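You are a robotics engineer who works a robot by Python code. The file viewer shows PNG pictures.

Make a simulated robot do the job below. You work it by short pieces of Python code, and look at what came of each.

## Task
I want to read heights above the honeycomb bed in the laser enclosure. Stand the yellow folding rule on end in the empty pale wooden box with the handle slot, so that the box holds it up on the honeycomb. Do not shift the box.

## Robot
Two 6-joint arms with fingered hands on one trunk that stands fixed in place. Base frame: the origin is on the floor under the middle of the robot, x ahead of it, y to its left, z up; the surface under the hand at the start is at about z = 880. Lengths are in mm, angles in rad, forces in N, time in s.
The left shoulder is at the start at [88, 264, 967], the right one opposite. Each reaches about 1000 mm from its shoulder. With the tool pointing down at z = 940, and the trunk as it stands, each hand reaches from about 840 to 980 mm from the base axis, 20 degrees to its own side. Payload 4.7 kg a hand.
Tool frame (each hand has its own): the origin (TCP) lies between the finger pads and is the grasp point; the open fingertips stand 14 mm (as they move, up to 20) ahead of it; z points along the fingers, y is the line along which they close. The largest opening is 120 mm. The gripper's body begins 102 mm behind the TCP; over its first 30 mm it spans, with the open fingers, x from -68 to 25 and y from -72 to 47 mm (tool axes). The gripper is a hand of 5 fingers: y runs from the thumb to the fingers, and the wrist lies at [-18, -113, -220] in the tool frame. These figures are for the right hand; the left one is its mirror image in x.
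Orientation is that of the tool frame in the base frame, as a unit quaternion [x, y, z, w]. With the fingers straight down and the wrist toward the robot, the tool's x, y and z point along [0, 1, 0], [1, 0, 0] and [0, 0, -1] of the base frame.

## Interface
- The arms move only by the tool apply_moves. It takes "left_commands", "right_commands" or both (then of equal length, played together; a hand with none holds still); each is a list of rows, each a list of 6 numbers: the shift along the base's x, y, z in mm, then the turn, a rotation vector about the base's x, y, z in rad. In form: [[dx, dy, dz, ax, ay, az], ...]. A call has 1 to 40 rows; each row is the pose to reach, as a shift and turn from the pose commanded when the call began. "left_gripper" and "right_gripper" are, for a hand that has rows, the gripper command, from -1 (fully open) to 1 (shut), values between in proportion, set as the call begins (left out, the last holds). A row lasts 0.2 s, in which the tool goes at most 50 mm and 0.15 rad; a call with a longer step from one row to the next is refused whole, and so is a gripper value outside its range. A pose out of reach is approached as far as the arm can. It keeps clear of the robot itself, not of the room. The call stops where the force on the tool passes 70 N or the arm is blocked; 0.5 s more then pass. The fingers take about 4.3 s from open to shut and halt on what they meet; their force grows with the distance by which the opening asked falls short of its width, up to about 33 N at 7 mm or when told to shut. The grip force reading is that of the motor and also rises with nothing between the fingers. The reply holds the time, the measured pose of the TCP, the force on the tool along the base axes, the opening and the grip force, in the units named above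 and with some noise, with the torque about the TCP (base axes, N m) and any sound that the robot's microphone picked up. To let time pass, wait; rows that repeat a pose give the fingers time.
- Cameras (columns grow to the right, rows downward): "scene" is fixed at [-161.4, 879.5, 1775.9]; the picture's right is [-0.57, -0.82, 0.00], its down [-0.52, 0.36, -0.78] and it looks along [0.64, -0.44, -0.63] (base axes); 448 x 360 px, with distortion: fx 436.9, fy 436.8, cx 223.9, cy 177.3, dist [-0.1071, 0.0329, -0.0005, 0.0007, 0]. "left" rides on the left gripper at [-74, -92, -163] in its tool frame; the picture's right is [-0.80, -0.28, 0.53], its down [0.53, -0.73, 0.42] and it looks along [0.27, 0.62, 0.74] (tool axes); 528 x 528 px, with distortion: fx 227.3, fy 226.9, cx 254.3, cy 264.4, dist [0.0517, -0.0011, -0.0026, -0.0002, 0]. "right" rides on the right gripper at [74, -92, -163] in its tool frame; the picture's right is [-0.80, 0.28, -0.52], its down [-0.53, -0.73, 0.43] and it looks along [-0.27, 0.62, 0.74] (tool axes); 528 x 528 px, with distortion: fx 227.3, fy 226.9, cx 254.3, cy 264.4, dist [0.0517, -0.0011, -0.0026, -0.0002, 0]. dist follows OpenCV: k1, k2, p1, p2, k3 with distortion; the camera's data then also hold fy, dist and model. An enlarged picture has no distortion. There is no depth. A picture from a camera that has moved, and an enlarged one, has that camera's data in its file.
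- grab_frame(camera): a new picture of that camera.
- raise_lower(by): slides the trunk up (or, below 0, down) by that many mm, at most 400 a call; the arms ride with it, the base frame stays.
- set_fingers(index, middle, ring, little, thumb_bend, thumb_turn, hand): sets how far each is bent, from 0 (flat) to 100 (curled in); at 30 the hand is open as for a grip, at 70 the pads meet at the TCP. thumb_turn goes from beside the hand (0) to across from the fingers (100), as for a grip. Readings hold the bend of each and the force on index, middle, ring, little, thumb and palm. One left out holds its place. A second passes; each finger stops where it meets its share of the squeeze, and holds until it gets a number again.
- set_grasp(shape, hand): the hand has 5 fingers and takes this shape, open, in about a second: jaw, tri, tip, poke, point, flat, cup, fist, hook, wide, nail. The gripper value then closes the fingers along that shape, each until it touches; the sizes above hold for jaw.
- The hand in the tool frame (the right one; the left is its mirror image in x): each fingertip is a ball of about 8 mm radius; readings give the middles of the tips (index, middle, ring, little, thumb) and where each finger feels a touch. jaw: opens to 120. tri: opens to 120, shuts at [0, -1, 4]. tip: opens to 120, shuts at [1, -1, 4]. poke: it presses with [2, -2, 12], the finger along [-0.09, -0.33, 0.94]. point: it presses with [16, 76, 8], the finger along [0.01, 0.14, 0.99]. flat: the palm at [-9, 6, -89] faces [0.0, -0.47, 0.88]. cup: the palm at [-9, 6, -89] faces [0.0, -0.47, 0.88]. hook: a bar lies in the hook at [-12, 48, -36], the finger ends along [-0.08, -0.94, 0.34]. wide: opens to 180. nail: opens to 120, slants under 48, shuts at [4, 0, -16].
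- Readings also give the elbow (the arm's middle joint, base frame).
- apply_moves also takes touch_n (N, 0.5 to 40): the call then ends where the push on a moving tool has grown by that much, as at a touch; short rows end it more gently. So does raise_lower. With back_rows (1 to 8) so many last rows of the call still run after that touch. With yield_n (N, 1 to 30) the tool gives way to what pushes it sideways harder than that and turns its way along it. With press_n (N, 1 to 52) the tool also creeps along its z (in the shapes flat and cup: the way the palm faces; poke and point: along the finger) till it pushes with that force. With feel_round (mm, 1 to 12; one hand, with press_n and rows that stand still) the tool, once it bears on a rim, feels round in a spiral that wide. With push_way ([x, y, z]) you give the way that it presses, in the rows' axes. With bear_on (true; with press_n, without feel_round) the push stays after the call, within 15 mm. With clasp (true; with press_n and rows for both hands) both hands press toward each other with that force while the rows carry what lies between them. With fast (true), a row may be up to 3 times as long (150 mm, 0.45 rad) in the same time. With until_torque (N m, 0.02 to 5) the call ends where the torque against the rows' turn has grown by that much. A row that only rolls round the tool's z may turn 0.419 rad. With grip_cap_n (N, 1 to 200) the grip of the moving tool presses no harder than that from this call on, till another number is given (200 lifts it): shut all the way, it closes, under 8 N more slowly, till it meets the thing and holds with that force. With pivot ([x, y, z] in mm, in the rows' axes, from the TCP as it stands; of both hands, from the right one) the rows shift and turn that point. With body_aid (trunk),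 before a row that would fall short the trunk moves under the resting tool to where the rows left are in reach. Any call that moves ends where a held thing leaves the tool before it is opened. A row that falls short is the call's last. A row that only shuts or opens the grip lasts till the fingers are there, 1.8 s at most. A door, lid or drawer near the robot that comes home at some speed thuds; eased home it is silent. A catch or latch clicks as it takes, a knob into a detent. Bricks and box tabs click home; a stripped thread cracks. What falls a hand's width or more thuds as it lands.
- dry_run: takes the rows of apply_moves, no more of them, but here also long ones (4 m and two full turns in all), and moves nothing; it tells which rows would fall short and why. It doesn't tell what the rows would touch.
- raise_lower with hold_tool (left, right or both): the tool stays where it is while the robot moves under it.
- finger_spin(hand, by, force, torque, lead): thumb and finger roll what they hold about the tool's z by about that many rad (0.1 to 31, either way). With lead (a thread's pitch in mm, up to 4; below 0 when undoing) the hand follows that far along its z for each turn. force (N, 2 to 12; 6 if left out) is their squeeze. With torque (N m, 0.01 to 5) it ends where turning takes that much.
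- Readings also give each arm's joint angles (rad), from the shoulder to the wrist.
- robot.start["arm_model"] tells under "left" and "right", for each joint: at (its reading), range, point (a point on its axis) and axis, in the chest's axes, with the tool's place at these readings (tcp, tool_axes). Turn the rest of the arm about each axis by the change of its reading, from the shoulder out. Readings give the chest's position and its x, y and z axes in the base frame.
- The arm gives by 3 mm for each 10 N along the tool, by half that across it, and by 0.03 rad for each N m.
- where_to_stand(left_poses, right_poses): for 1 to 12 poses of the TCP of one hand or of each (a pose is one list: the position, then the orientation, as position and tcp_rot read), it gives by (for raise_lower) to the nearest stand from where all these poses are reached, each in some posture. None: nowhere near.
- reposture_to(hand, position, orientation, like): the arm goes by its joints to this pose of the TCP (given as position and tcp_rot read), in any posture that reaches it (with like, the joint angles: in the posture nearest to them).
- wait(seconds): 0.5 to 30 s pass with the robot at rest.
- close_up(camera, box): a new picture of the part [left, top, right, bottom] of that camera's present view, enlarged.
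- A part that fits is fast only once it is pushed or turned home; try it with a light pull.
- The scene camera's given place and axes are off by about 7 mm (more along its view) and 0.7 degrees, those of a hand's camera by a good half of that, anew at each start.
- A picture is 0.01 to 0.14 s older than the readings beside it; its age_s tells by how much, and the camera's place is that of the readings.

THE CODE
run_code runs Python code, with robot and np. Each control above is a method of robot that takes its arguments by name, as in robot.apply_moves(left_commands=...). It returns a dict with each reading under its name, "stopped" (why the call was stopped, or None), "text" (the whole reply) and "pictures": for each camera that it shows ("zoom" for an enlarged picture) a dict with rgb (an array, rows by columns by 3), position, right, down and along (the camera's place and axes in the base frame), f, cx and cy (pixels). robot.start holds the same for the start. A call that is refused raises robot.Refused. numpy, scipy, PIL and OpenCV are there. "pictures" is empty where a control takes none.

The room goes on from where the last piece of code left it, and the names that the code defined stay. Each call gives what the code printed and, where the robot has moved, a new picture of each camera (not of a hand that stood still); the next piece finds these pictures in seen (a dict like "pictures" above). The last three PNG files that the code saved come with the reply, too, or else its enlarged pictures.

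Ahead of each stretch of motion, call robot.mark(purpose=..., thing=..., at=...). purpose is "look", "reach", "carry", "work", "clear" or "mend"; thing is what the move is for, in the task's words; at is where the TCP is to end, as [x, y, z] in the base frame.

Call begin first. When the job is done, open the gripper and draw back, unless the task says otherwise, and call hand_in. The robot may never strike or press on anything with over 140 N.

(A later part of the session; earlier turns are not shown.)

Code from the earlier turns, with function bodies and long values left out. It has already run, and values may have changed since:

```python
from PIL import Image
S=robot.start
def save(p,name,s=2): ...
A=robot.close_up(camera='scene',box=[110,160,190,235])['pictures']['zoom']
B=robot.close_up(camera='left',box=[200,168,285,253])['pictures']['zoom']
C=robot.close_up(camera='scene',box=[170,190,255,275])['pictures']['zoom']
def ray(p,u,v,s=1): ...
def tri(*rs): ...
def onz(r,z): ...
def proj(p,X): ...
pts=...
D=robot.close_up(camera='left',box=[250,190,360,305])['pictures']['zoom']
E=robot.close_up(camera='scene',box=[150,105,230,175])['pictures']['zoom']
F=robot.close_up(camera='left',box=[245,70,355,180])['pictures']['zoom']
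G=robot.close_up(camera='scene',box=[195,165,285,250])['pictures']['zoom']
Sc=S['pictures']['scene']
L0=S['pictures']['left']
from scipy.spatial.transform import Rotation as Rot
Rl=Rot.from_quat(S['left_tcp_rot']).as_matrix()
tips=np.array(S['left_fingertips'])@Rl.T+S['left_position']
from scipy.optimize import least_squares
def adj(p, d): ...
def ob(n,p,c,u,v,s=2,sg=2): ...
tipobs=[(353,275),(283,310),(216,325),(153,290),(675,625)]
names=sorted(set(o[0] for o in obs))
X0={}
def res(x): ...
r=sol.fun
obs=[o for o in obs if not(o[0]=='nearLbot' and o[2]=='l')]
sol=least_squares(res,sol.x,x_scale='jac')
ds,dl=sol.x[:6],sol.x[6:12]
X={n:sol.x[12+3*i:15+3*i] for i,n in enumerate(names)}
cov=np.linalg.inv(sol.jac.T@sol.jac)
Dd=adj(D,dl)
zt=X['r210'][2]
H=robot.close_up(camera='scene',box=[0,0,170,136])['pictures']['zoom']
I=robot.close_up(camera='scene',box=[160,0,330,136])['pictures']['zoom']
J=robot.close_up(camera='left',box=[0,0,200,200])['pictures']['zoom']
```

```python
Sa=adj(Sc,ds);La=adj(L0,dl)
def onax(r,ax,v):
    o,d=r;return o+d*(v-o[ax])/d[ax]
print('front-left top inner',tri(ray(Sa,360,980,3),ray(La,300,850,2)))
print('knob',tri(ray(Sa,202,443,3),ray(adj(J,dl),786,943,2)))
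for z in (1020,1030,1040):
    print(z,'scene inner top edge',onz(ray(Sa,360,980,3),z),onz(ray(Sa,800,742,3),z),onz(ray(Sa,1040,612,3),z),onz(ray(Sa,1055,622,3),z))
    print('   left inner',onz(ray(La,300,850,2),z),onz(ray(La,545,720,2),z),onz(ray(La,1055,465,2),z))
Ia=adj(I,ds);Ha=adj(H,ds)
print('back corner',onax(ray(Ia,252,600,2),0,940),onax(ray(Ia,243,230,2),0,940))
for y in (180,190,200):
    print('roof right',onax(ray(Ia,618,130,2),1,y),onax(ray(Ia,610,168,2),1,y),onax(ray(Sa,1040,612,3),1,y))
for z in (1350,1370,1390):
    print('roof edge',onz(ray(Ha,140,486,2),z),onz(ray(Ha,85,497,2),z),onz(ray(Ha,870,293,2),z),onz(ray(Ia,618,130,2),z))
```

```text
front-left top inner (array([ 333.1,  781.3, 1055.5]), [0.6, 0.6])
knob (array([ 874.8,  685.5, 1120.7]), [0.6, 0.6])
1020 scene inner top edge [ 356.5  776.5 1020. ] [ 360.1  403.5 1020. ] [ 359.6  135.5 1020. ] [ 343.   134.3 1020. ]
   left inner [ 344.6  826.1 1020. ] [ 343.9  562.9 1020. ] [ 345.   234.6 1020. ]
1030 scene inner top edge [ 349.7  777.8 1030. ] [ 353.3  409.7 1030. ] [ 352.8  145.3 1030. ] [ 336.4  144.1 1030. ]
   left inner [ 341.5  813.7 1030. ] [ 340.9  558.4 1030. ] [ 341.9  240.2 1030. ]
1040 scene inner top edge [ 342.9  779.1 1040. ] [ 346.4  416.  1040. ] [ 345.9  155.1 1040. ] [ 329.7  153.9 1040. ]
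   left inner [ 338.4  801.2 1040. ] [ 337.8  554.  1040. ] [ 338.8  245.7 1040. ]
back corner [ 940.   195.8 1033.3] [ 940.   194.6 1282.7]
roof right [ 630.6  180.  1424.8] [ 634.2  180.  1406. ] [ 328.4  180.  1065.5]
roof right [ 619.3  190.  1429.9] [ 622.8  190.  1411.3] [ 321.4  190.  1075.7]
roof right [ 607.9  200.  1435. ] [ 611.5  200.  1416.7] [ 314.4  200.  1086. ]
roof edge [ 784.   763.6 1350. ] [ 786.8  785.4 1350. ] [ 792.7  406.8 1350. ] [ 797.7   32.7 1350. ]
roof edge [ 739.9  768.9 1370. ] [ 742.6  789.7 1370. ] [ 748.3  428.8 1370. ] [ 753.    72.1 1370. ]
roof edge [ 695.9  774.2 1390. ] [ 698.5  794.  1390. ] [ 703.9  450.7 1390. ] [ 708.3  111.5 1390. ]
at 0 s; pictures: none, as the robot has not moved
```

```python
AM=S['arm_model']['left']
q0=np.array(AM['at']);rng=np.array(AM['range']);PT=np.array(AM['point'],float);AX=np.array(AM['axis'],float)
Cp=np.array(S['chest position']);CA=np.array(S['chest axes']).T
act=[0,1,3,4,5,6]
def fk(q,dz=0):
    R=np.eye(3);t=np.zeros(3);P=[];Ax=[]
    for i in range(7):
        P.append(R@PT[i]+t);Ax.append(R@AX[i])
        if i==2: continue
        Ri=Rot.from_rotvec(AX[i]/np.linalg.norm(AX[i])*(q[i]-q0[i])).as_matrix()
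        t=t+R@(PT[i]-Ri@PT[i]);R=R@Ri
    o=Cp+[0,0,dz]
    return CA@(R@np.array(AM['tcp'])+t)+o,CA@R@np.array(AM['tool_axes']).T,np.array(P)@CA.T+o,np.array(Ax)@CA.T
p_,R_,P_,_=fk(q0);print(p_,R_,P_)
toff=R_.T@(np.array(S['left_position'])-p_);print(toff)
def ik(p,R,qs,dz=0):
    def f(x):
        q=np.zeros(7);q[act]=x;a,b,_,_=fk(q,dz)
        return np.r_[a+b@toff-p,300*Rot.from_matrix(b@R.T).as_rotvec()]
    s=least_squares(f,np.clip(qs[act],rng[act,0]+1e-3,rng[act,1]-1e-3),bounds=(rng[act,0],rng[act,1]),max_nfev=60)
    q=np.zeros(7);q[act]=s.x
    return q,np.linalg.norm(s.fun)
Nn=np.array([475,539.5,0]);Zz=np.array([602,342.4,0]);u=(Zz-Nn)/np.linalg.norm(Zz-Nn);n=np.array([-u[1],u[0],0]);dn=np.array([0,0,-1.])
def Rgrasp(a):
    z=np.cos(a)*dn+np.sin(a)*u;return np.stack([np.cross(n,z),n,z],1)
def Rplace(a,psi):
    h=np.array([np.cos(psi),np.sin(psi),0]);z=np.cos(a)*h+np.sin(a)*dn;y=np.array([h[1],-h[0],0]);return np.stack([np.cross(y,z),y,z],1)
np.set_printoptions(precision=2,suppress=True,linewidth=200)
for dz in (0,150):
  for a in (0,15,30):
    p=Nn+u*65+[0,0,953]
    q,e=ik(p,Rgrasp(np.radians(a)),q0,dz);P=fk(q,dz)[2]
    print('grasp',dz,a,q,round(e,1),P[3].round(),P[5].round())
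    for psi in (-8,20,50,82):
        q2,e=ik(np.array([680,540,1105.]),Rplace(np.radians(a),np.radians(psi)),q,dz);P=fk(q2,dz)[2]
        print('    place',psi,q2,round(e,1),P[3].round(),P[5].round())
```

```text
[ 329.8  486.  1189.1] [[ 0.  1.  0.]
 [ 1. -0.  0.]
 [ 0.  0. -1.]] [[  70.7  191.2  959.5]
 [  88.5  264.2  967.9]
 [  58.3  374.2 1026.2]
 [   7.3  623.3 1186.6]
 [  72.4  601.9 1271.8]
 [ 215.9  503.5 1409.2]
 [ 249.1  503.6 1365.4]]
[4.  3.6 3.9]
grasp 0 0 [ 0.77  1.44  0.    2.2   1.29 -2.01  1.24] 19.1 [233. 667. 980.] [ 389.  451. 1171.]
    place -8 [ 0.5   1.51  0.    1.51 -0.56  0.82  0.68] 0.0 [182. 682. 970.] [ 474.  687. 1119.]
    place 20 [ 0.35  1.68  0.    1.92  1.24 -0.32 -1.02] 0.0 [ 137.  686. 1024.] [ 429.  573. 1119.]
    place 50 [ 0.76  1.18  0.    2.13  0.44 -1.34 -0.76] 0.0 [298. 630. 894.] [ 446.  443. 1119.]
    place 82 [ 0.99  0.65  0.    1.99 -0.41 -1.74 -1.13] 0.0 [444. 460. 830.] [ 533.  334. 1119.]
grasp 0 15 [ 0.5   1.77  0.    2.18  1.46 -1.44  1.39] 0.0 [ 130.  678. 1068.] [ 373.  481. 1166.]
    place -8 [ 0.73  1.45  0.    1.42  2.24 -1.12 -2.03] 0.0 [226. 669. 976.] [ 485.  686. 1176.]
    place 20 [ 0.61  1.57  0.    1.82  1.53 -0.77 -1.19] 0.0 [ 182.  680. 1003.] [ 440.  577. 1176.]
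    place 50 [ 0.9   1.18  0.    2.03  0.67 -1.52 -0.71] 0.0 [321. 622. 929.] [ 453.  452. 1176.]
    place 82 [ 1.11  0.71  0.    1.91 -0.24 -1.94 -0.97] 0.0 [456. 468. 883.] [ 534.  345. 1176.]
grasp 0 30 [ 0.32  1.92  0.    2.13  1.55 -1.07  1.48] 38.1 [ 102.  665. 1116.] [ 383.  501. 1156.]
    place -8 [-0.55  2.5   0.    1.15  0.68  1.23  0.3 ] 0.0 [ 218.  537. 1254.] [ 511.  682. 1229.]
    place 20 [-0.01  2.28  0.    1.73  2.86 -0.34 -1.91] 31.2 [ 105.  592. 1236.] [ 432.  578. 1220.]
    place 50 [ 1.04  1.17  0.    1.87  0.85 -1.68 -0.67] 0.0 [344. 608. 959.] [ 470.  472. 1229.]
    place 82 [-0.1   2.57  0.    1.94  1.   -0.62  0.64] 105.3 [ 128.  501. 1313.] [ 437.  462. 1210.]
grasp 150 0 [ 0.48  1.21  0.    2.33  0.96 -2.01  1.24] 0.5 [ 231.  653. 1005.] [ 404.  434. 1177.]
    place -8 [ 0.24  1.4   0.    1.59 -0.43  0.73  0.35] 0.0 [ 154.  683. 1049.] [ 474.  687. 1119.]
    place 20 [ 0.13  1.47  0.    2.    0.67 -0.23 -0.73] 0.0 [ 127.  690. 1071.] [ 429.  573. 1119.]
    place 50 [ 0.43  1.02  0.    2.21  0.16 -1.16 -0.7 ] 0.0 [243. 618. 930.] [ 446.  443. 1119.]
    place 82 [ 0.69  0.52  0.    2.05 -0.55 -1.55 -1.  ] 0.0 [374. 444. 854.] [ 533.  334. 1119.]
grasp 150 15 [ 0.16  1.62  0.    2.32  1.11 -1.3   1.52] 0.0 [ 123.  691. 1137.] [ 373.  481. 1166.]
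    place -8 [ 0.37  1.42  0.    1.55 -0.75  0.89  0.82] 0.0 [ 175.  681. 1070.] [ 485.  686. 1176.]
    place 20 [ 0.24  1.53  0.    1.95  1.29 -0.45 -1.08] 0.0 [ 141.  690. 1103.] [ 440.  577. 1176.]
    place 50 [ 0.54  1.11  0.    2.16  0.45 -1.33 -0.6 ] 0.0 [262. 631. 980.] [ 453.  452. 1176.]
    place 82 [ 0.79  0.61  0.    2.03 -0.34 -1.8  -0.85] 0.0 [399. 467. 904.] [ 534.  345. 1176.]
grasp 150 30 [-0.19  1.92  0.    2.27  0.97 -0.69  1.88] 23.2 [ 102.  670. 1250.] [ 365.  510. 1138.]
    place -8 [-0.74  2.47  0.    1.37  0.85  1.1  -0.07] 0.0 [ 243.  555. 1369.] [ 511.  682. 1229.]
    place 20 [-0.43  2.37  0.    1.79  1.17  0.33 -0.24] 0.0 [ 177.  573. 1386.] [ 464.  586. 1229.]
    place 50 [-0.42  2.57  0.    2.   -0.   -0.43  1.37] 15.5 [ 203.  510. 1434.] [ 457.  486. 1229.]
    place 82 [-0.35  2.57  0.    2.08  0.55 -0.69  1.14] 103.9 [ 187.  507. 1443.] [ 441.  465. 1240.]
at 0 s; pictures: none, as the robot has not moved
```

```python
from PIL import ImageDraw
im=Image.fromarray(Sc['rgb']).resize((1344,1080),Image.LANCZOS);dr=ImageDraw.Draw(im)
_,_,P_,Ax_=fk(q0)
def circ(pic,Xw,r,s,col='red'):
    c=(proj(pic,Xw)[0]+.5)*s;rr=r*pic['f']*s/((Xw-pic['position'])@pic['along'])
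    dr.ellipse([c[0]-rr,c[1]-rr,c[0]+rr,c[1]+rr],outline=col)
for i in (1,3,4,5,6): circ(Sa,P_[i],45,3);circ(Sa,P_[i],2,3)
circ(Sa,(P_[4]+P_[5])/2,45,3,'blue');circ(Sa,L0['position'],20,3,'green')
im.save('ov.png')
K=robot.close_up(camera='scene',box=[270,0,448,142])['pictures']['zoom'];save(K,'K.png')
K2=robot.close_up(camera='right',box=[250,0,528,278])['pictures']['zoom'];save(K2,'K2.png',1)
```

```text
at 0 s; pictures: ov.png, K.png, K2.png
```

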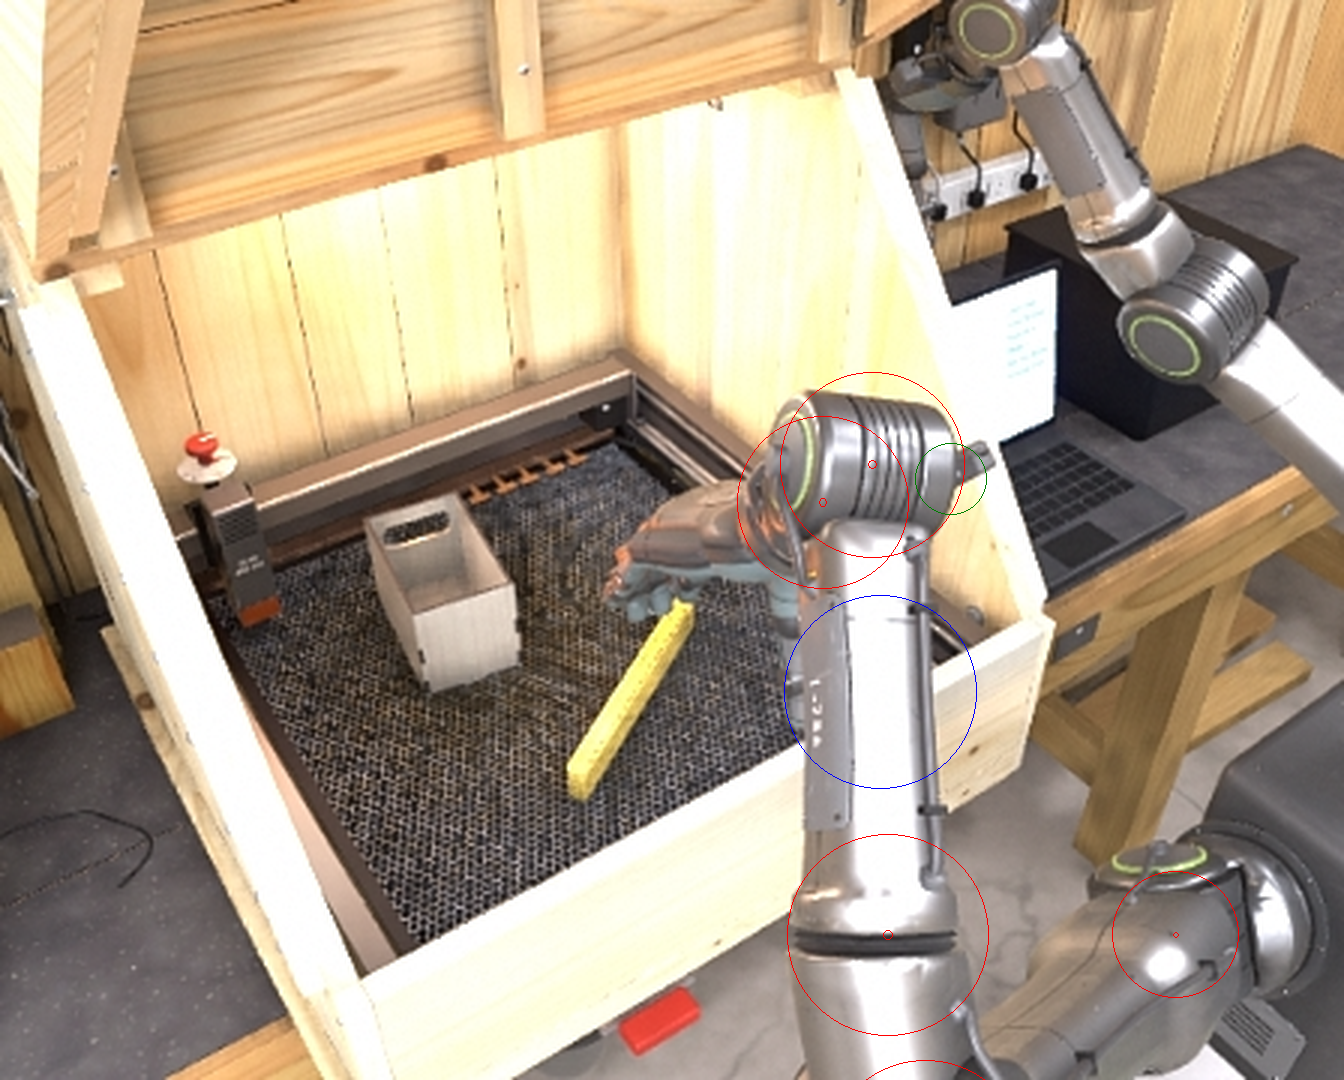

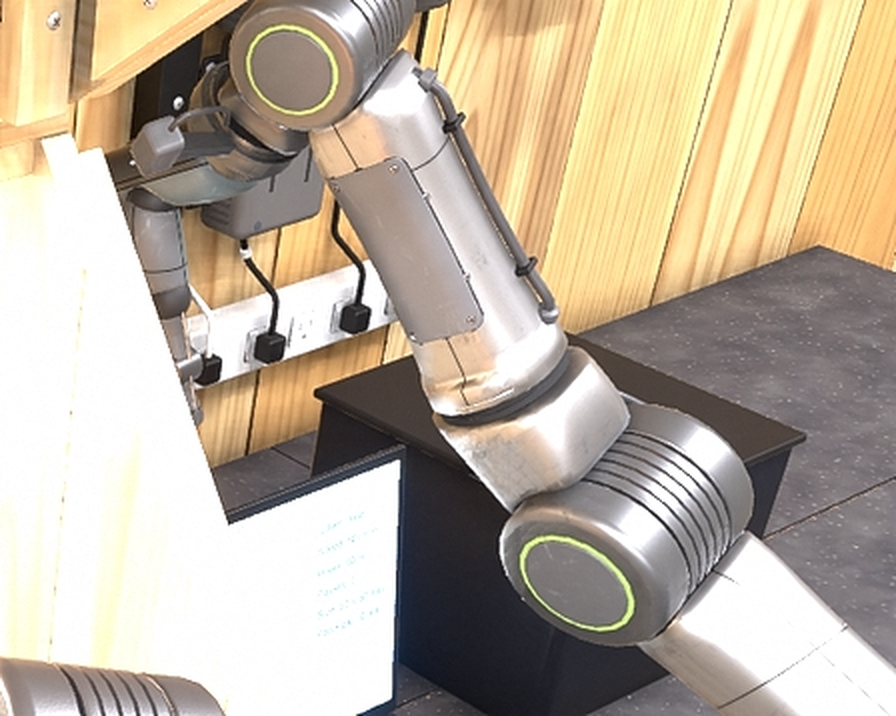

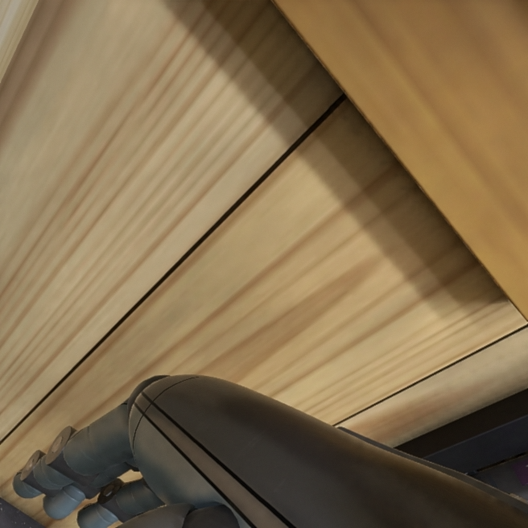

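```python
def dbox(P,lo,hi):
    return np.linalg.norm(np.maximum(np.maximum(np.array(lo)-P,P-np.array(hi)),0),axis=-1)
def dside(P,y0,y1):
    s=((P[:,2]-1060)*305-(P[:,0]-325)*365)/np.hypot(305,365)
    e=np.maximum(np.maximum(s,317-P[:,0]),0)
    return np.hypot(e,np.maximum(np.maximum(y0-P[:,1],P[:,1]-y1),0))
def clear(q,dz):
    p,R,P,Ax=fk(q,dz);p=p+R@toff
    seg=lambda a,b:np.linspace(a,b,15)
    parts={'upper':(seg(P[2],P[3]),48),'elb':(seg(P[3],P[4]),52),'fore':(seg(P[4],P[5]),40),'wr':(seg(P[5],P[6]),48),'cam':((p+R@[-74,-92,-163])[None],28),
           'hand':(seg(p+R@[18,-50,-140],p+R@[18,20,-80]),48),'th':(seg(p+R@[0,-69,2],p+R@[0,-50,-90]),14)}
    out={}
    for k,(Q,r) in parts.items():
        for w,d in (('front',dbox(Q,[317,150,850],[337,800,1055])),('left',dside(Q,779,820)),('right',dside(Q,140,185)),('roof',dbox(Q,[590,150,1405],[950,800,1900]))):
            out[k+'-'+w]=d.min()-r
    k=min(out,key=out.get)
    Jm=np.array([np.r_[np.cross(Ax[i],P[5]-P[i])/300,Ax[i]] for i in act]).T
    return k,round(out[k]),round(float(np.linalg.svd(Jm)[1][-1]),3)
for dz in (0,100):
  for a in (10,15,20):
    for s in (50,70):
      q,e=ik(Nn+u*s+[0,0,953],Rgrasp(np.radians(a)),np.array([.5,1.7,0,2.2,1.4,-1.4,1.4]),dz)
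      print('grasp',dz,a,s,q,round(e,1),clear(q,dz))
for dz in (0,70,150,200):
  for a in (15,):
    for psi in (-8,20):
      for x in (670,720):
        h=np.array([np.cos(np.radians(psi)),np.sin(np.radians(psi)),0])
        Rp=Rot.from_rotvec(h*np.radians(8)).as_matrix()@Rplace(np.radians(a),np.radians(psi))
        q,e=ik(np.array([x,500,1110.]),Rp,np.array([.6,1.5,0,1.6,2,-1,-1.8]),dz)
        print('place',dz,a,psi,x,q,round(e,1),clear(q,dz))
```

```text
grasp 0 10 50 [ 0.58  1.7   0.    2.17  1.43 -1.61  1.33] 0.0 ('fore-front', 35, 0.129)
grasp 0 10 70 [ 0.72  1.51  0.    2.18  1.36 -1.84  1.34] 0.0 ('elb-front', -14, 0.233)
grasp 0 15 50 [ 0.38  1.92  0.    2.16  1.52 -1.27  1.38] 7.8 ('wr-front', 51, 0.0)
grasp 0 15 70 [ 0.57  1.7   0.    2.18  1.44 -1.54  1.39] 0.0 ('fore-front', 31, 0.131)
grasp 0 20 50 [ 0.37  1.92  0.    2.14  1.54 -1.22  1.4 ] 21.6 ('wr-front', 54, 0.0)
grasp 0 20 70 [ 0.36  1.92  0.    2.17  1.52 -1.19  1.44] 7.5 ('wr-front', 49, 0.0)
grasp 100 10 50 [ 0.26  1.72  0.    2.29  1.25 -1.37  1.45] 0.0 ('wr-front', 53, 0.105)
grasp 100 10 70 [ 0.43  1.5   0.    2.3   1.19 -1.64  1.41] 0.0 ('elb-front', 23, 0.214)
grasp 100 15 50 [ 0.08  1.92  0.    2.27  1.27 -1.06  1.56] 8.9 ('wr-front', 50, 0.0)
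grasp 100 15 70 [ 0.27  1.69  0.    2.29  1.24 -1.33  1.5 ] 0.0 ('wr-front', 52, 0.12)
grasp 100 20 50 [ 0.06  1.92  0.    2.25  1.27 -0.99  1.59] 22.0 ('wr-front', 50, 0.0)
grasp 100 20 70 [ 0.06  1.92  0.    2.28  1.25 -0.97  1.63] 7.0 ('wr-front', 47, 0.0)
place 0 15 -8 670 [ 0.76  1.46  0.    1.57  2.1  -1.11 -1.94] 0.0 ('elb-front', -48, 0.324)
place 0 15 -8 720 [ 0.92  1.28  0.    1.43  1.92 -1.26 -1.95] 0.0 ('elb-front', -52, 0.433)
place 0 15 20 670 [ 0.77  1.46  0.    1.92  1.37 -1.05 -1.13] 0.0 ('elb-front', -38, 0.311)
place 0 15 20 720 [ 0.9   1.27  0.    1.79  1.26 -1.19 -1.24] 0.0 ('elb-front', -52, 0.457)
place 70 15 -8 670 [ 0.54  1.49  0.    1.65  2.19 -0.94 -2.07] 0.0 ('elb-front', -9, 0.278)
place 70 15 -8 720 [ 0.73  1.3   0.    1.52  1.97 -1.12 -2.02] 0.0 ('elb-front', -52, 0.428)
place 70 15 20 670 [ 0.55  1.51  0.    2.01  1.29 -0.85 -1.06] 0.0 ('elb-front', 4, 0.274)
place 70 15 20 720 [ 0.71  1.28  0.    1.88  1.22 -1.04 -1.21] 0.0 ('elb-front', -52, 0.437)
place 150 15 -8 670 [ 0.36  1.46  0.    1.72  2.22 -0.82 -2.2 ] 0.0 ('elb-front', 26, 0.268)
place 150 15 -8 720 [ 0.56  1.27  0.    1.58  2.   -1.   -2.13] 0.0 ('elb-front', -34, 0.426)
place 150 15 20 670 [ 0.36  1.46  0.    2.07  1.13 -0.73 -1.01] 0.0 ('elb-front', 32, 0.286)
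place 150 15 20 720 [ 0.53  1.24  0.    1.94  1.12 -0.91 -1.19] 0.0 ('elb-front', -39, 0.449)
place 200 15 -8 670 [ 0.29  1.4   0.    1.73  2.2  -0.78 -2.27] 0.0 ('elb-front', 39, 0.284)
place 200 15 -8 720 [ 0.48  1.23  0.    1.59  2.   -0.95 -2.19] 0.0 ('elb-front', -15, 0.432)
place 200 15 20 670 [ 0.28  1.38  0.    2.09  1.03 -0.69 -1.01] 0.0 ('elb-front', 39, 0.312)
place 200 15 20 720 [ 0.44  1.19  0.    1.96  1.06 -0.85 -1.21] 0.0 ('elb-front', -24, 0.443)
at 0 s; pictures: none, as the robot has not moved
```

```python
for dz in (0,100,200,300):
  for a in (5,10,15):
    for s in (50,70):
      q,e=ik(Nn+u*s+[0,0,953],Rgrasp(np.radians(a)),np.array([0,2.35,0,2.1,1.6,-0.8,1.4]),dz)
      print('grasp',dz,a,s,q,round(e,1),clear(q,dz),fk(q,dz)[2][3].round())
for dz in (0,100,200,300):
  for a in (15,):
    for psi in (-25,-8,10):
      for x,y in ((665,510),(665,580)):
        h=np.array([np.cos(np.radians(psi)),np.sin(np.radians(psi)),0])
        Rp=Rot.from_rotvec(h*np.radians(8 if y<540 else -8)).as_matrix()@Rplace(np.radians(a),np.radians(psi))
        q,e=ik(np.array([x,y,1110.]),Rp,np.array([-.5,2.4,0,1.4,.7,1,.3]),dz)
        print('place',dz,a,psi,x,y,q,round(e,1),clear(q,dz),fk(q,dz)[2][3].round())
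```

```text
grasp 0 5 50 [ 0.08  2.32  0.    2.14  1.64 -0.93  1.35] 0.0 ('wr-front', 62, 0.239) [  89.  578. 1253.]
grasp 0 5 70 [-0.    2.45  0.    2.13  1.69 -0.8   1.38] 0.0 ('wr-front', 70, 0.31) [ 104.  538. 1289.]
grasp 0 10 50 [ 0.21  2.14  0.    2.15  1.58 -1.07  1.37] 0.0 ('wr-front', 53, 0.131) [  83.  625. 1194.]
grasp 0 10 70 [ 0.07  2.32  0.    2.15  1.64 -0.86  1.41] 0.0 ('wr-front', 61, 0.239) [  91.  578. 1254.]
grasp 0 15 50 [ 0.38  1.92  0.    2.16  1.52 -1.27  1.38] 7.8 ('wr-front', 51, 0.0) [ 101.  664. 1118.]
grasp 0 15 70 [ 0.2   2.14  0.    2.16  1.58 -0.98  1.43] 0.0 ('wr-front', 52, 0.132) [  84.  624. 1195.]
grasp 100 5 50 [-0.17  2.32  0.    2.26  1.28 -0.77  1.68] 0.0 ('wr-front', 62, 0.205) [ 131.  582. 1343.]
grasp 100 5 70 [-0.25  2.47  0.    2.25  1.26 -0.64  1.8 ] 0.0 ('wr-front', 70, 0.242) [ 157.  538. 1378.]
grasp 100 10 50 [-0.05  2.12  0.    2.27  1.28 -0.91  1.61] 0.0 ('wr-front', 53, 0.105) [ 107.  633. 1279.]
grasp 100 10 70 [-0.19  2.33  0.    2.26  1.25 -0.69  1.77] 0.0 ('wr-front', 61, 0.199) [ 134.  579. 1345.]
grasp 100 15 50 [ 0.08  1.92  0.    2.27  1.27 -1.06  1.56] 8.9 ('wr-front', 50, 0.0) [ 103.  667. 1208.]
grasp 100 15 70 [-0.08  2.14  0.    2.27  1.25 -0.8   1.7 ] 0.0 ('wr-front', 52, 0.117) [ 111.  626. 1288.]
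grasp 200 5 50 [-0.58  2.5   0.    2.29  0.66 -0.58  2.34] 0.0 ('wr-front', 62, 0.181) [ 223.  538. 1450.]
grasp 200 5 70 [-0.6   2.57  0.    2.29  0.61 -0.55  2.45] 6.8 ('wr-front', 67, 0.184) [ 238.  517. 1459.]
grasp 200 10 50 [-0.54  2.39  0.    2.29  0.65 -0.58  2.31] 0.0 ('wr-front', 53, 0.149) [ 195.  573. 1429.]
grasp 200 10 70 [-0.6   2.52  0.    2.29  0.53 -0.53  2.52] 0.0 ('wr-front', 61, 0.166) [ 229.  534. 1450.]
grasp 200 15 50 [-0.49  2.25  0.    2.29  0.66 -0.58  2.23] 0.0 ('wr-front', 44, 0.112) [ 164.  608. 1398.]
grasp 200 15 70 [-0.57  2.41  0.    2.29  0.49 -0.53  2.51] 0.0 ('wr-front', 52, 0.137) [ 204.  567. 1430.]
grasp 300 5 50 [ 0.1   1.06  0.    2.3   0.65 -1.67  1.16] 0.0 ('fore-front', 31, 0.386) [ 136.  638. 1056.]
grasp 300 5 70 [ 0.16  0.97  0.    2.3   0.6  -1.76  1.12] 0.0 ('fore-front', 10, 0.404) [ 159.  617. 1028.]
grasp 300 10 50 [ 0.03  1.14  0.    2.29  0.7  -1.51  1.25] 0.0 ('fore-front', 46, 0.37) [ 114.  655. 1083.]
grasp 300 10 70 [ 0.1   1.05  0.    2.3   0.66 -1.6   1.21] 0.0 ('fore-front', 27, 0.395) [ 136.  636. 1051.]
grasp 300 15 50 [-0.04  1.22  0.    2.28  0.73 -1.34  1.33] 0.0 ('wr-front', 44, 0.35) [  93.  667. 1110.]
grasp 300 15 70 [ 0.03  1.12  0.    2.29  0.71 -1.44  1.29] 0.0 ('fore-front', 40, 0.381) [ 113.  651. 1075.]
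place 0 15 -25 665 510 [-0.63  2.5   0.    1.14  0.81  1.46 -0.15] 0.0 ('wr-left', 35, 0.331) [ 231.  542. 1241.]
place 0 15 -25 665 580 [-1.02  2.52  0.    0.7   1.19  1.84  0.11] 0.0 ('wr-left', -48, 0.194) [ 289.  557. 1172.]
place 0 15 -8 665 510 [-0.29  2.35  0.    1.49  0.61  0.89 -0.  ] 0.0 ('wr-left', 86, 0.26) [ 152.  575. 1244.]
place 0 15 -8 665 580 [-0.53  2.34  0.    1.23  0.86  1.22  0.06] 0.0 ('wr-left', -3, 0.271) [ 184.  586. 1218.]
place 0 15 10 665 510 [-0.06  2.27  0.    1.76  0.3   0.34  0.35] 0.0 ('cam-front', 115, 0.093) [ 112.  593. 1233.]
place 0 15 10 665 580 [-0.05  2.09  0.    1.59  0.38  0.51  0.36] 0.0 ('wr-left', 64, 0.068) [ 107.  639. 1168.]
place 100 15 -25 665 510 [-0.76  2.48  0.    1.28  0.87  1.39 -0.39] 0.0 ('wr-left', 35, 0.357) [ 248.  553. 1317.]
place 100 15 -25 665 580 [-1.13  2.52  0.    0.88  1.19  1.81 -0.14] 0.0 ('wr-left', -48, 0.253) [ 299.  563. 1250.]
place 100 15 -8 665 510 [-0.45  2.32  0.    1.61  0.78  0.83 -0.31] 0.0 ('wr-left', 86, 0.236) [ 171.  589. 1321.]
place 100 15 -8 665 580 [-0.72  2.34  0.    1.34  1.    1.23 -0.21] 0.0 ('wr-left', -3, 0.286) [ 206.  593. 1295.]
place 100 15 10 665 510 [-0.23  2.22  0.    1.88  0.92  0.27 -0.39] 0.0 ('cam-front', 115, 0.076) [ 130.  611. 1306.]
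place 100 15 10 665 580 [-0.27  2.06  0.    1.69  0.81  0.51 -0.17] 0.0 ('wr-left', 64, 0.067) [ 118.  646. 1252.]
place 200 15 -25 665 510 [-0.98  2.54  0.    1.33  1.01  1.41 -0.64] 0.0 ('wr-left', 35, 0.391) [ 290.  549. 1382.]
place 200 15 -25 665 580 [-1.15  2.51  0.    1.12  1.14  1.67 -0.38] 26.4 ('wr-left', -32, 0.327) [ 296.  568. 1344.]
place 200 15 -8 665 510 [-0.74  2.4   0.    1.66  1.09  0.94 -0.7 ] 0.0 ('wr-left', 86, 0.313) [ 225.  576. 1405.]
place 200 15 -8 665 580 [-1.01  2.43  0.    1.35  1.22  1.36 -0.47] 0.0 ('wr-left', -3, 0.347) [ 261.  582. 1365.]
place 200 15 10 665 510 [-0.58  2.34  0.    1.92  1.59  0.55 -1.1 ] 0.0 ('cam-front', 115, 0.252) [ 191.  587. 1413.]
place 200 15 10 665 580 [-0.74  2.28  0.    1.7   1.39  0.87 -0.71] 0.0 ('wr-left', 64, 0.25) [ 193.  609. 1380.]
place 300 15 -25 665 510 [-1.15  2.57  0.    1.41  1.12  1.39 -0.86] 24.9 ('wr-left', 38, 0.419) [ 313.  552. 1447.]
place 300 15 -25 665 580 [-1.15  2.49  0.    1.33  1.12  1.49 -0.57] 71.4 ('wr-left', -3, 0.372) [ 291.  573. 1443.]
place 300 15 -8 665 510 [-1.08  2.56  0.    1.62  1.37  1.15 -0.98] 0.0 ('wr-left', 86, 0.438) [ 304.  549. 1464.]
place 300 15 -8 665 580 [-1.15  2.48  0.    1.45  1.33  1.35 -0.67] 32.4 ('wr-left', 18, 0.387) [ 287.  576. 1442.]
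place 300 15 10 665 510 [-0.96  2.55  0.    1.89  1.81  0.95 -1.28] 0.0 ('cam-front', 115, 0.419) [ 290.  545. 1488.]
place 300 15 10 665 580 [-1.15  2.5   0.    1.64  1.67  1.24 -0.89] 0.0 ('wr-left', 64, 0.414) [ 293.  571. 1444.]
at 0 s; pictures: none, as the robot has not moved
```

```python
def FK(q):
    p,R,_,_=fk(q);return p+R@toff,Rot.from_matrix(R).as_matrix()
a=np.radians(10)
for psi in (-15,-8,0,10,20):
  for lean in (0,8):
    for z in (1105,1165,1225):
        h=np.array([np.cos(np.radians(psi)),np.sin(np.radians(psi)),0])
        Rp=Rot.from_rotvec(h*np.radians(lean)).as_matrix()@Rplace(a,np.radians(psi))
        q,e=ik(np.array([678,510 if lean else 535,z*1.]),Rp,np.array([-.5,2.4,0,1.4,.7,1,.3]))
        print('place',psi,lean,z,q,round(e,1),clear(q,0))
pg=Nn+u*63+[0,0,957];Rg=Rgrasp(a)
qg,e=ik(pg,Rg,np.array([0,2.35,0,2.1,1.6,-0.8,1.4]));print(qg,e,clear(qg,0))
ppre=pg+[0,0,70];qpre,e=ik(ppre,Rg,qg);print(qpre,e,clear(qpre,0))
cmd=[np.array(S['left_position'],float),Rl.copy()]
def rows_of(poses):
    rows=[np.r_[p-cmd[0],Rot.from_matrix(R@cmd[1].T).as_rotvec()].tolist() for p,R in poses]
    pp=[tuple(cmd)]+list(poses)
    print('max step',max(np.linalg.norm(b[0]-a_[0]) for a_,b in zip(pp,pp[1:])),max(Rot.from_matrix(b[1]@a_[1].T).magnitude() for a_,b in zip(pp,pp[1:])))
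    return rows
ease=lambda t:t*t*(3-2*t)
path=[]
for t in np.linspace(0,1,13)[1:]:
    q=q0+(qpre-q0)*ease(t);path.append(FK(q));print(path[-1][0].round(),clear(q,0))
rows=rows_of(path)
print(robot.dry_run(left_commands=rows)['text'])
```

```text
place -15 0 1105 [-0.6   2.42  0.    1.25  0.94  1.29 -0.17] 0.0 ('wr-left', 26, 0.323)
place -15 0 1165 [-0.54  2.45  0.    1.14  0.91  1.33 -0.03] 0.0 ('wr-left', 26, 0.316)
place -15 0 1225 [-0.54  2.5   0.    0.99  0.92  1.4   0.11] 0.0 ('wr-left', 27, 0.292)
place -15 8 1105 [-0.5   2.43  0.    1.35  0.83  1.15 -0.24] 0.0 ('wr-left', 60, 0.331)
place -15 8 1165 [-0.45  2.46  0.    1.24  0.8   1.21 -0.1 ] 0.0 ('wr-left', 60, 0.337)
place -15 8 1225 [-0.45  2.52  0.    1.09  0.81  1.3   0.04] 0.0 ('wr-left', 61, 0.325)
place -8 0 1105 [-0.44  2.35  0.    1.4   0.87  1.04 -0.16] 0.0 ('wr-left', 50, 0.287)
place -8 0 1165 [-0.39  2.39  0.    1.3   0.82  1.08 -0.01] 0.0 ('wr-left', 50, 0.305)
place -8 0 1225 [-0.38  2.45  0.    1.16  0.82  1.16  0.13] 0.0 ('wr-left', 52, 0.317)
place -8 8 1105 [-0.36  2.37  0.    1.49  0.77  0.91 -0.2 ] 0.0 ('wr-left', 83, 0.28)
place -8 8 1165 [-0.32  2.41  0.    1.38  0.72  0.98 -0.05] 0.0 ('wr-left', 83, 0.311)
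place -8 8 1225 [-0.31  2.48  0.    1.24  0.72  1.07  0.08] 0.0 ('wr-left', 87, 0.337)
place 0 0 1105 [-0.29  2.28  0.    1.56  0.8   0.75 -0.13] 0.0 ('wr-left', 79, 0.206)
place 0 0 1165 [-0.23  2.33  0.    1.46  0.73  0.8   0.04] 0.0 ('wr-left', 79, 0.242)
place 0 0 1225 [-0.23  2.4   0.    1.33  0.71  0.88  0.18] 0.0 ('wr-left', 84, 0.294)
place 0 8 1105 [-0.24  2.31  0.    1.62  0.72  0.64 -0.15] 0.0 ('fore-front', 106, 0.198)
place 0 8 1165 [-0.19  2.37  0.    1.52  0.64  0.71  0.03] 0.0 ('wr-left', 113, 0.242)
place 0 8 1225 [-0.18  2.45  0.    1.39  0.62  0.82  0.16] 0.0 ('hand-roof', 91, 0.303)
place 10 0 1105 [-0.13  2.21  0.    1.72  0.77  0.4  -0.12] 0.0 ('fore-front', 83, 0.105)
place 10 0 1165 [-0.09  2.28  0.    1.62  0.63  0.46  0.12] 0.0 ('wr-left', 119, 0.142)
place 10 0 1225 [-0.09  2.37  0.    1.5   0.59  0.56  0.28] 0.0 ('hand-roof', 96, 0.208)
place 10 8 1105 [-0.13  2.29  0.    1.77  0.73  0.34 -0.13] 0.0 ('fore-front', 101, 0.107)
place 10 8 1165 [-0.08  2.35  0.    1.67  0.55  0.41  0.14] 0.0 ('cam-front', 144, 0.146)
place 10 8 1225 [-0.07  2.44  0.    1.53  0.5   0.53  0.3 ] 0.0 ('hand-roof', 93, 0.214)
place 20 0 1105 [-0.07  2.22  0.    1.84  1.34  0.14 -0.64] 0.0 ('fore-front', 82, 0.062)
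place 20 0 1165 [-0.02  2.29  0.    1.75  0.68  0.17  0.11] 0.0 ('cam-front', 133, 0.059)
place 20 0 1225 [-0.01  2.39  0.    1.63  0.49  0.28  0.41] 0.0 ('hand-roof', 96, 0.112)
place 20 8 1105 [-0.1   2.33  0.    1.88  1.5   0.11 -0.81] 0.0 ('fore-front', 103, 0.057)
place 20 8 1165 [-0.04  2.39  0.    1.78  0.57  0.15  0.2 ] 0.0 ('cam-front', 137, 0.06)
place 20 8 1225 [-0.02  2.48  0.    1.65  0.35  0.28  0.5 ] 0.0 ('hand-roof', 93, 0.121)
[ 0.12  2.27  0.    2.14  1.64 -0.92  1.38] 3.3485107323106315e-13 ('wr-front', 61, 0.211)
[ 0.18  2.38  0.    2.01  1.87 -0.95  1.19] 1.1458844864597415e-12 ('th-front', 100, 0.28)
[ 338.  490. 1183.] ('th-front', 121, 0.185)
[ 349.  489. 1178.] ('th-front', 112, 0.191)
[ 367.  489. 1169.] ('th-front', 99, 0.201)
[ 388.  489. 1157.] ('th-front', 85, 0.212)
[ 412.  490. 1141.] ('th-front', 70, 0.224)
[ 435.  490. 1123.] ('th-front', 59, 0.237)
[ 456.  491. 1102.] ('th-front', 58, 0.248)
[ 475.  490. 1081.] ('th-front', 66, 0.259)
[ 490.  489. 1060.] ('th-front', 79, 0.268)
[ 501.  488. 1043.] ('th-front', 91, 0.274)
[ 507.  487. 1031.] ('th-front', 98, 0.279)
[ 509.  487. 1027.] ('th-front', 100, 0.28)
max step 29.86004523637078 0.08166049869585348
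every row is in reach
left fingertips at the last pose, as now bent (base frame): [[568.0, 515.0, 1026.0], [558.0, 531.0, 1022.0], [548.0, 549.0, 1023.0], [534.0, 566.0, 1042.0], [449.0, 447.0, 1026.0]]
at 0 s; pictures: scene
```

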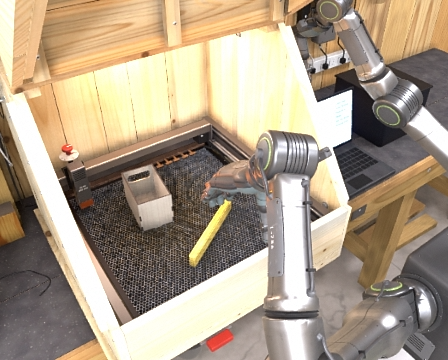

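```python
def go(poses,**kw):
    r=robot.apply_moves(left_commands=rows_of(poses),**kw)
    if r['stopped'] is None: cmd[0],cmd[1]=poses[-1][0].copy(),poses[-1][1].copy()
    else: cmd[0],cmd[1]=np.array(r['left_position'],float),Rot.from_quat(r['left_tcp_rot']).as_matrix()
    print('\n'.join(l for l in r['text'].split('\n') if not l.startswith('right_')))
    return r
robot.mark(purpose='reach',thing='yellow folding rule',at=pg.round().tolist())
r1=go(path,left_gripper=0.0)
```

```text
max step 29.86004523637078 0.08166049869585348
t: 3.7
left_position: [507.8, 486.3, 1030.3]
left_tcp_rot: [0.476, 0.875, -0.041, 0.076]
left_force: [-0.4, -0.1, -0.6]
left_wrist_torque: [0.0, 0.03, -0.03]
left_finger_gap: 60.2
left_gripper_force: 0.1
left_shape: jaw
left_bend: [50.0, 50.0, 50.0, 50.0, 50.0, 100.0]
left_finger forces: [0.1, 0.0, 0.0, 0.1, 0.0, 0.0]
left_fingertips: [[-7.4, 37.4, 4.9], [12.4, 39.3, 5.4], [33.3, 39.1, -0.3], [49.9, 40.7, -14.5], [0.2, -40.8, 2.9]]
left_joint angles: [0.201, 2.37, 0.0, 2.021, 1.862, -0.967, 1.201]
left_elbow: [64.7, 564.2, 1268.4]
left joints allow a turn about the tool's z of: [0.349, -0.175]
trunk travel left (down, up): [-435.0, 505.0]
chest position: [4.0, 2.3, 959.2]
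chest axes: [[1.0, 0.0, -0.0035], [0.0, 1.0, -0.0024], [0.0035, 0.0024, 1.0]]
at 4 s; pictures: scene, left
```

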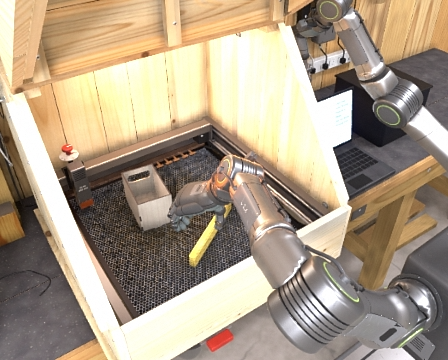

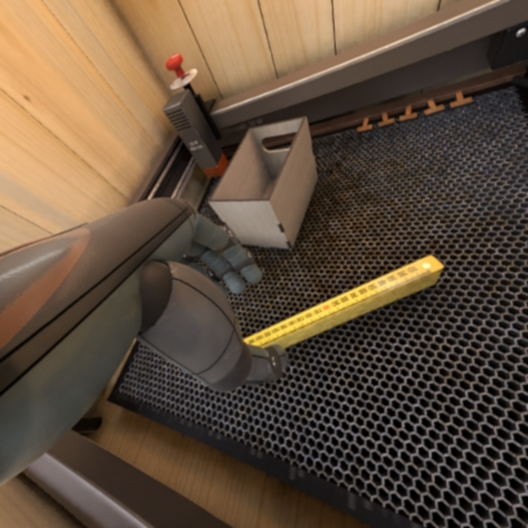

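```python
L1=seen['left']
B1=robot.close_up(camera='left',box=[195,110,340,255])['pictures']['zoom']
D1=robot.close_up(camera='left',box=[240,200,450,410])['pictures']['zoom']
F1=robot.close_up(camera='left',box=[348,0,528,180])['pictures']['zoom']
save(B1,'B1.png');save(D1,'D1.png');save(F1,'F1.png')
for pic,ns in ((B1,['farL','farR','nearL','nearR','nearRbot']),(D1,['r30','r50','r90']),(F1,['T1','T3','T5','screw'])):
    for n_ in ns: print(n_,(proj(adj(pic,dl),X[n_])[0]+.5)*2-.5)
```

```text
farL [403.62 134.02]
farR [813.31  49.66]
nearL [101.6  649.76]
nearR [546.52 641.17]
nearRbot [ 710.64 1000.41]
r30 [776.24 386.25]
r50 [677.73 429.82]
r90 [497.93 513.36]
T1 [745.32 582.33]
T3 [435.93 655.44]
T5 [ 84.65 732.5 ]
screw [976.73 223.14]
at 4 s; pictures: B1.png, D1.png, F1.png
```

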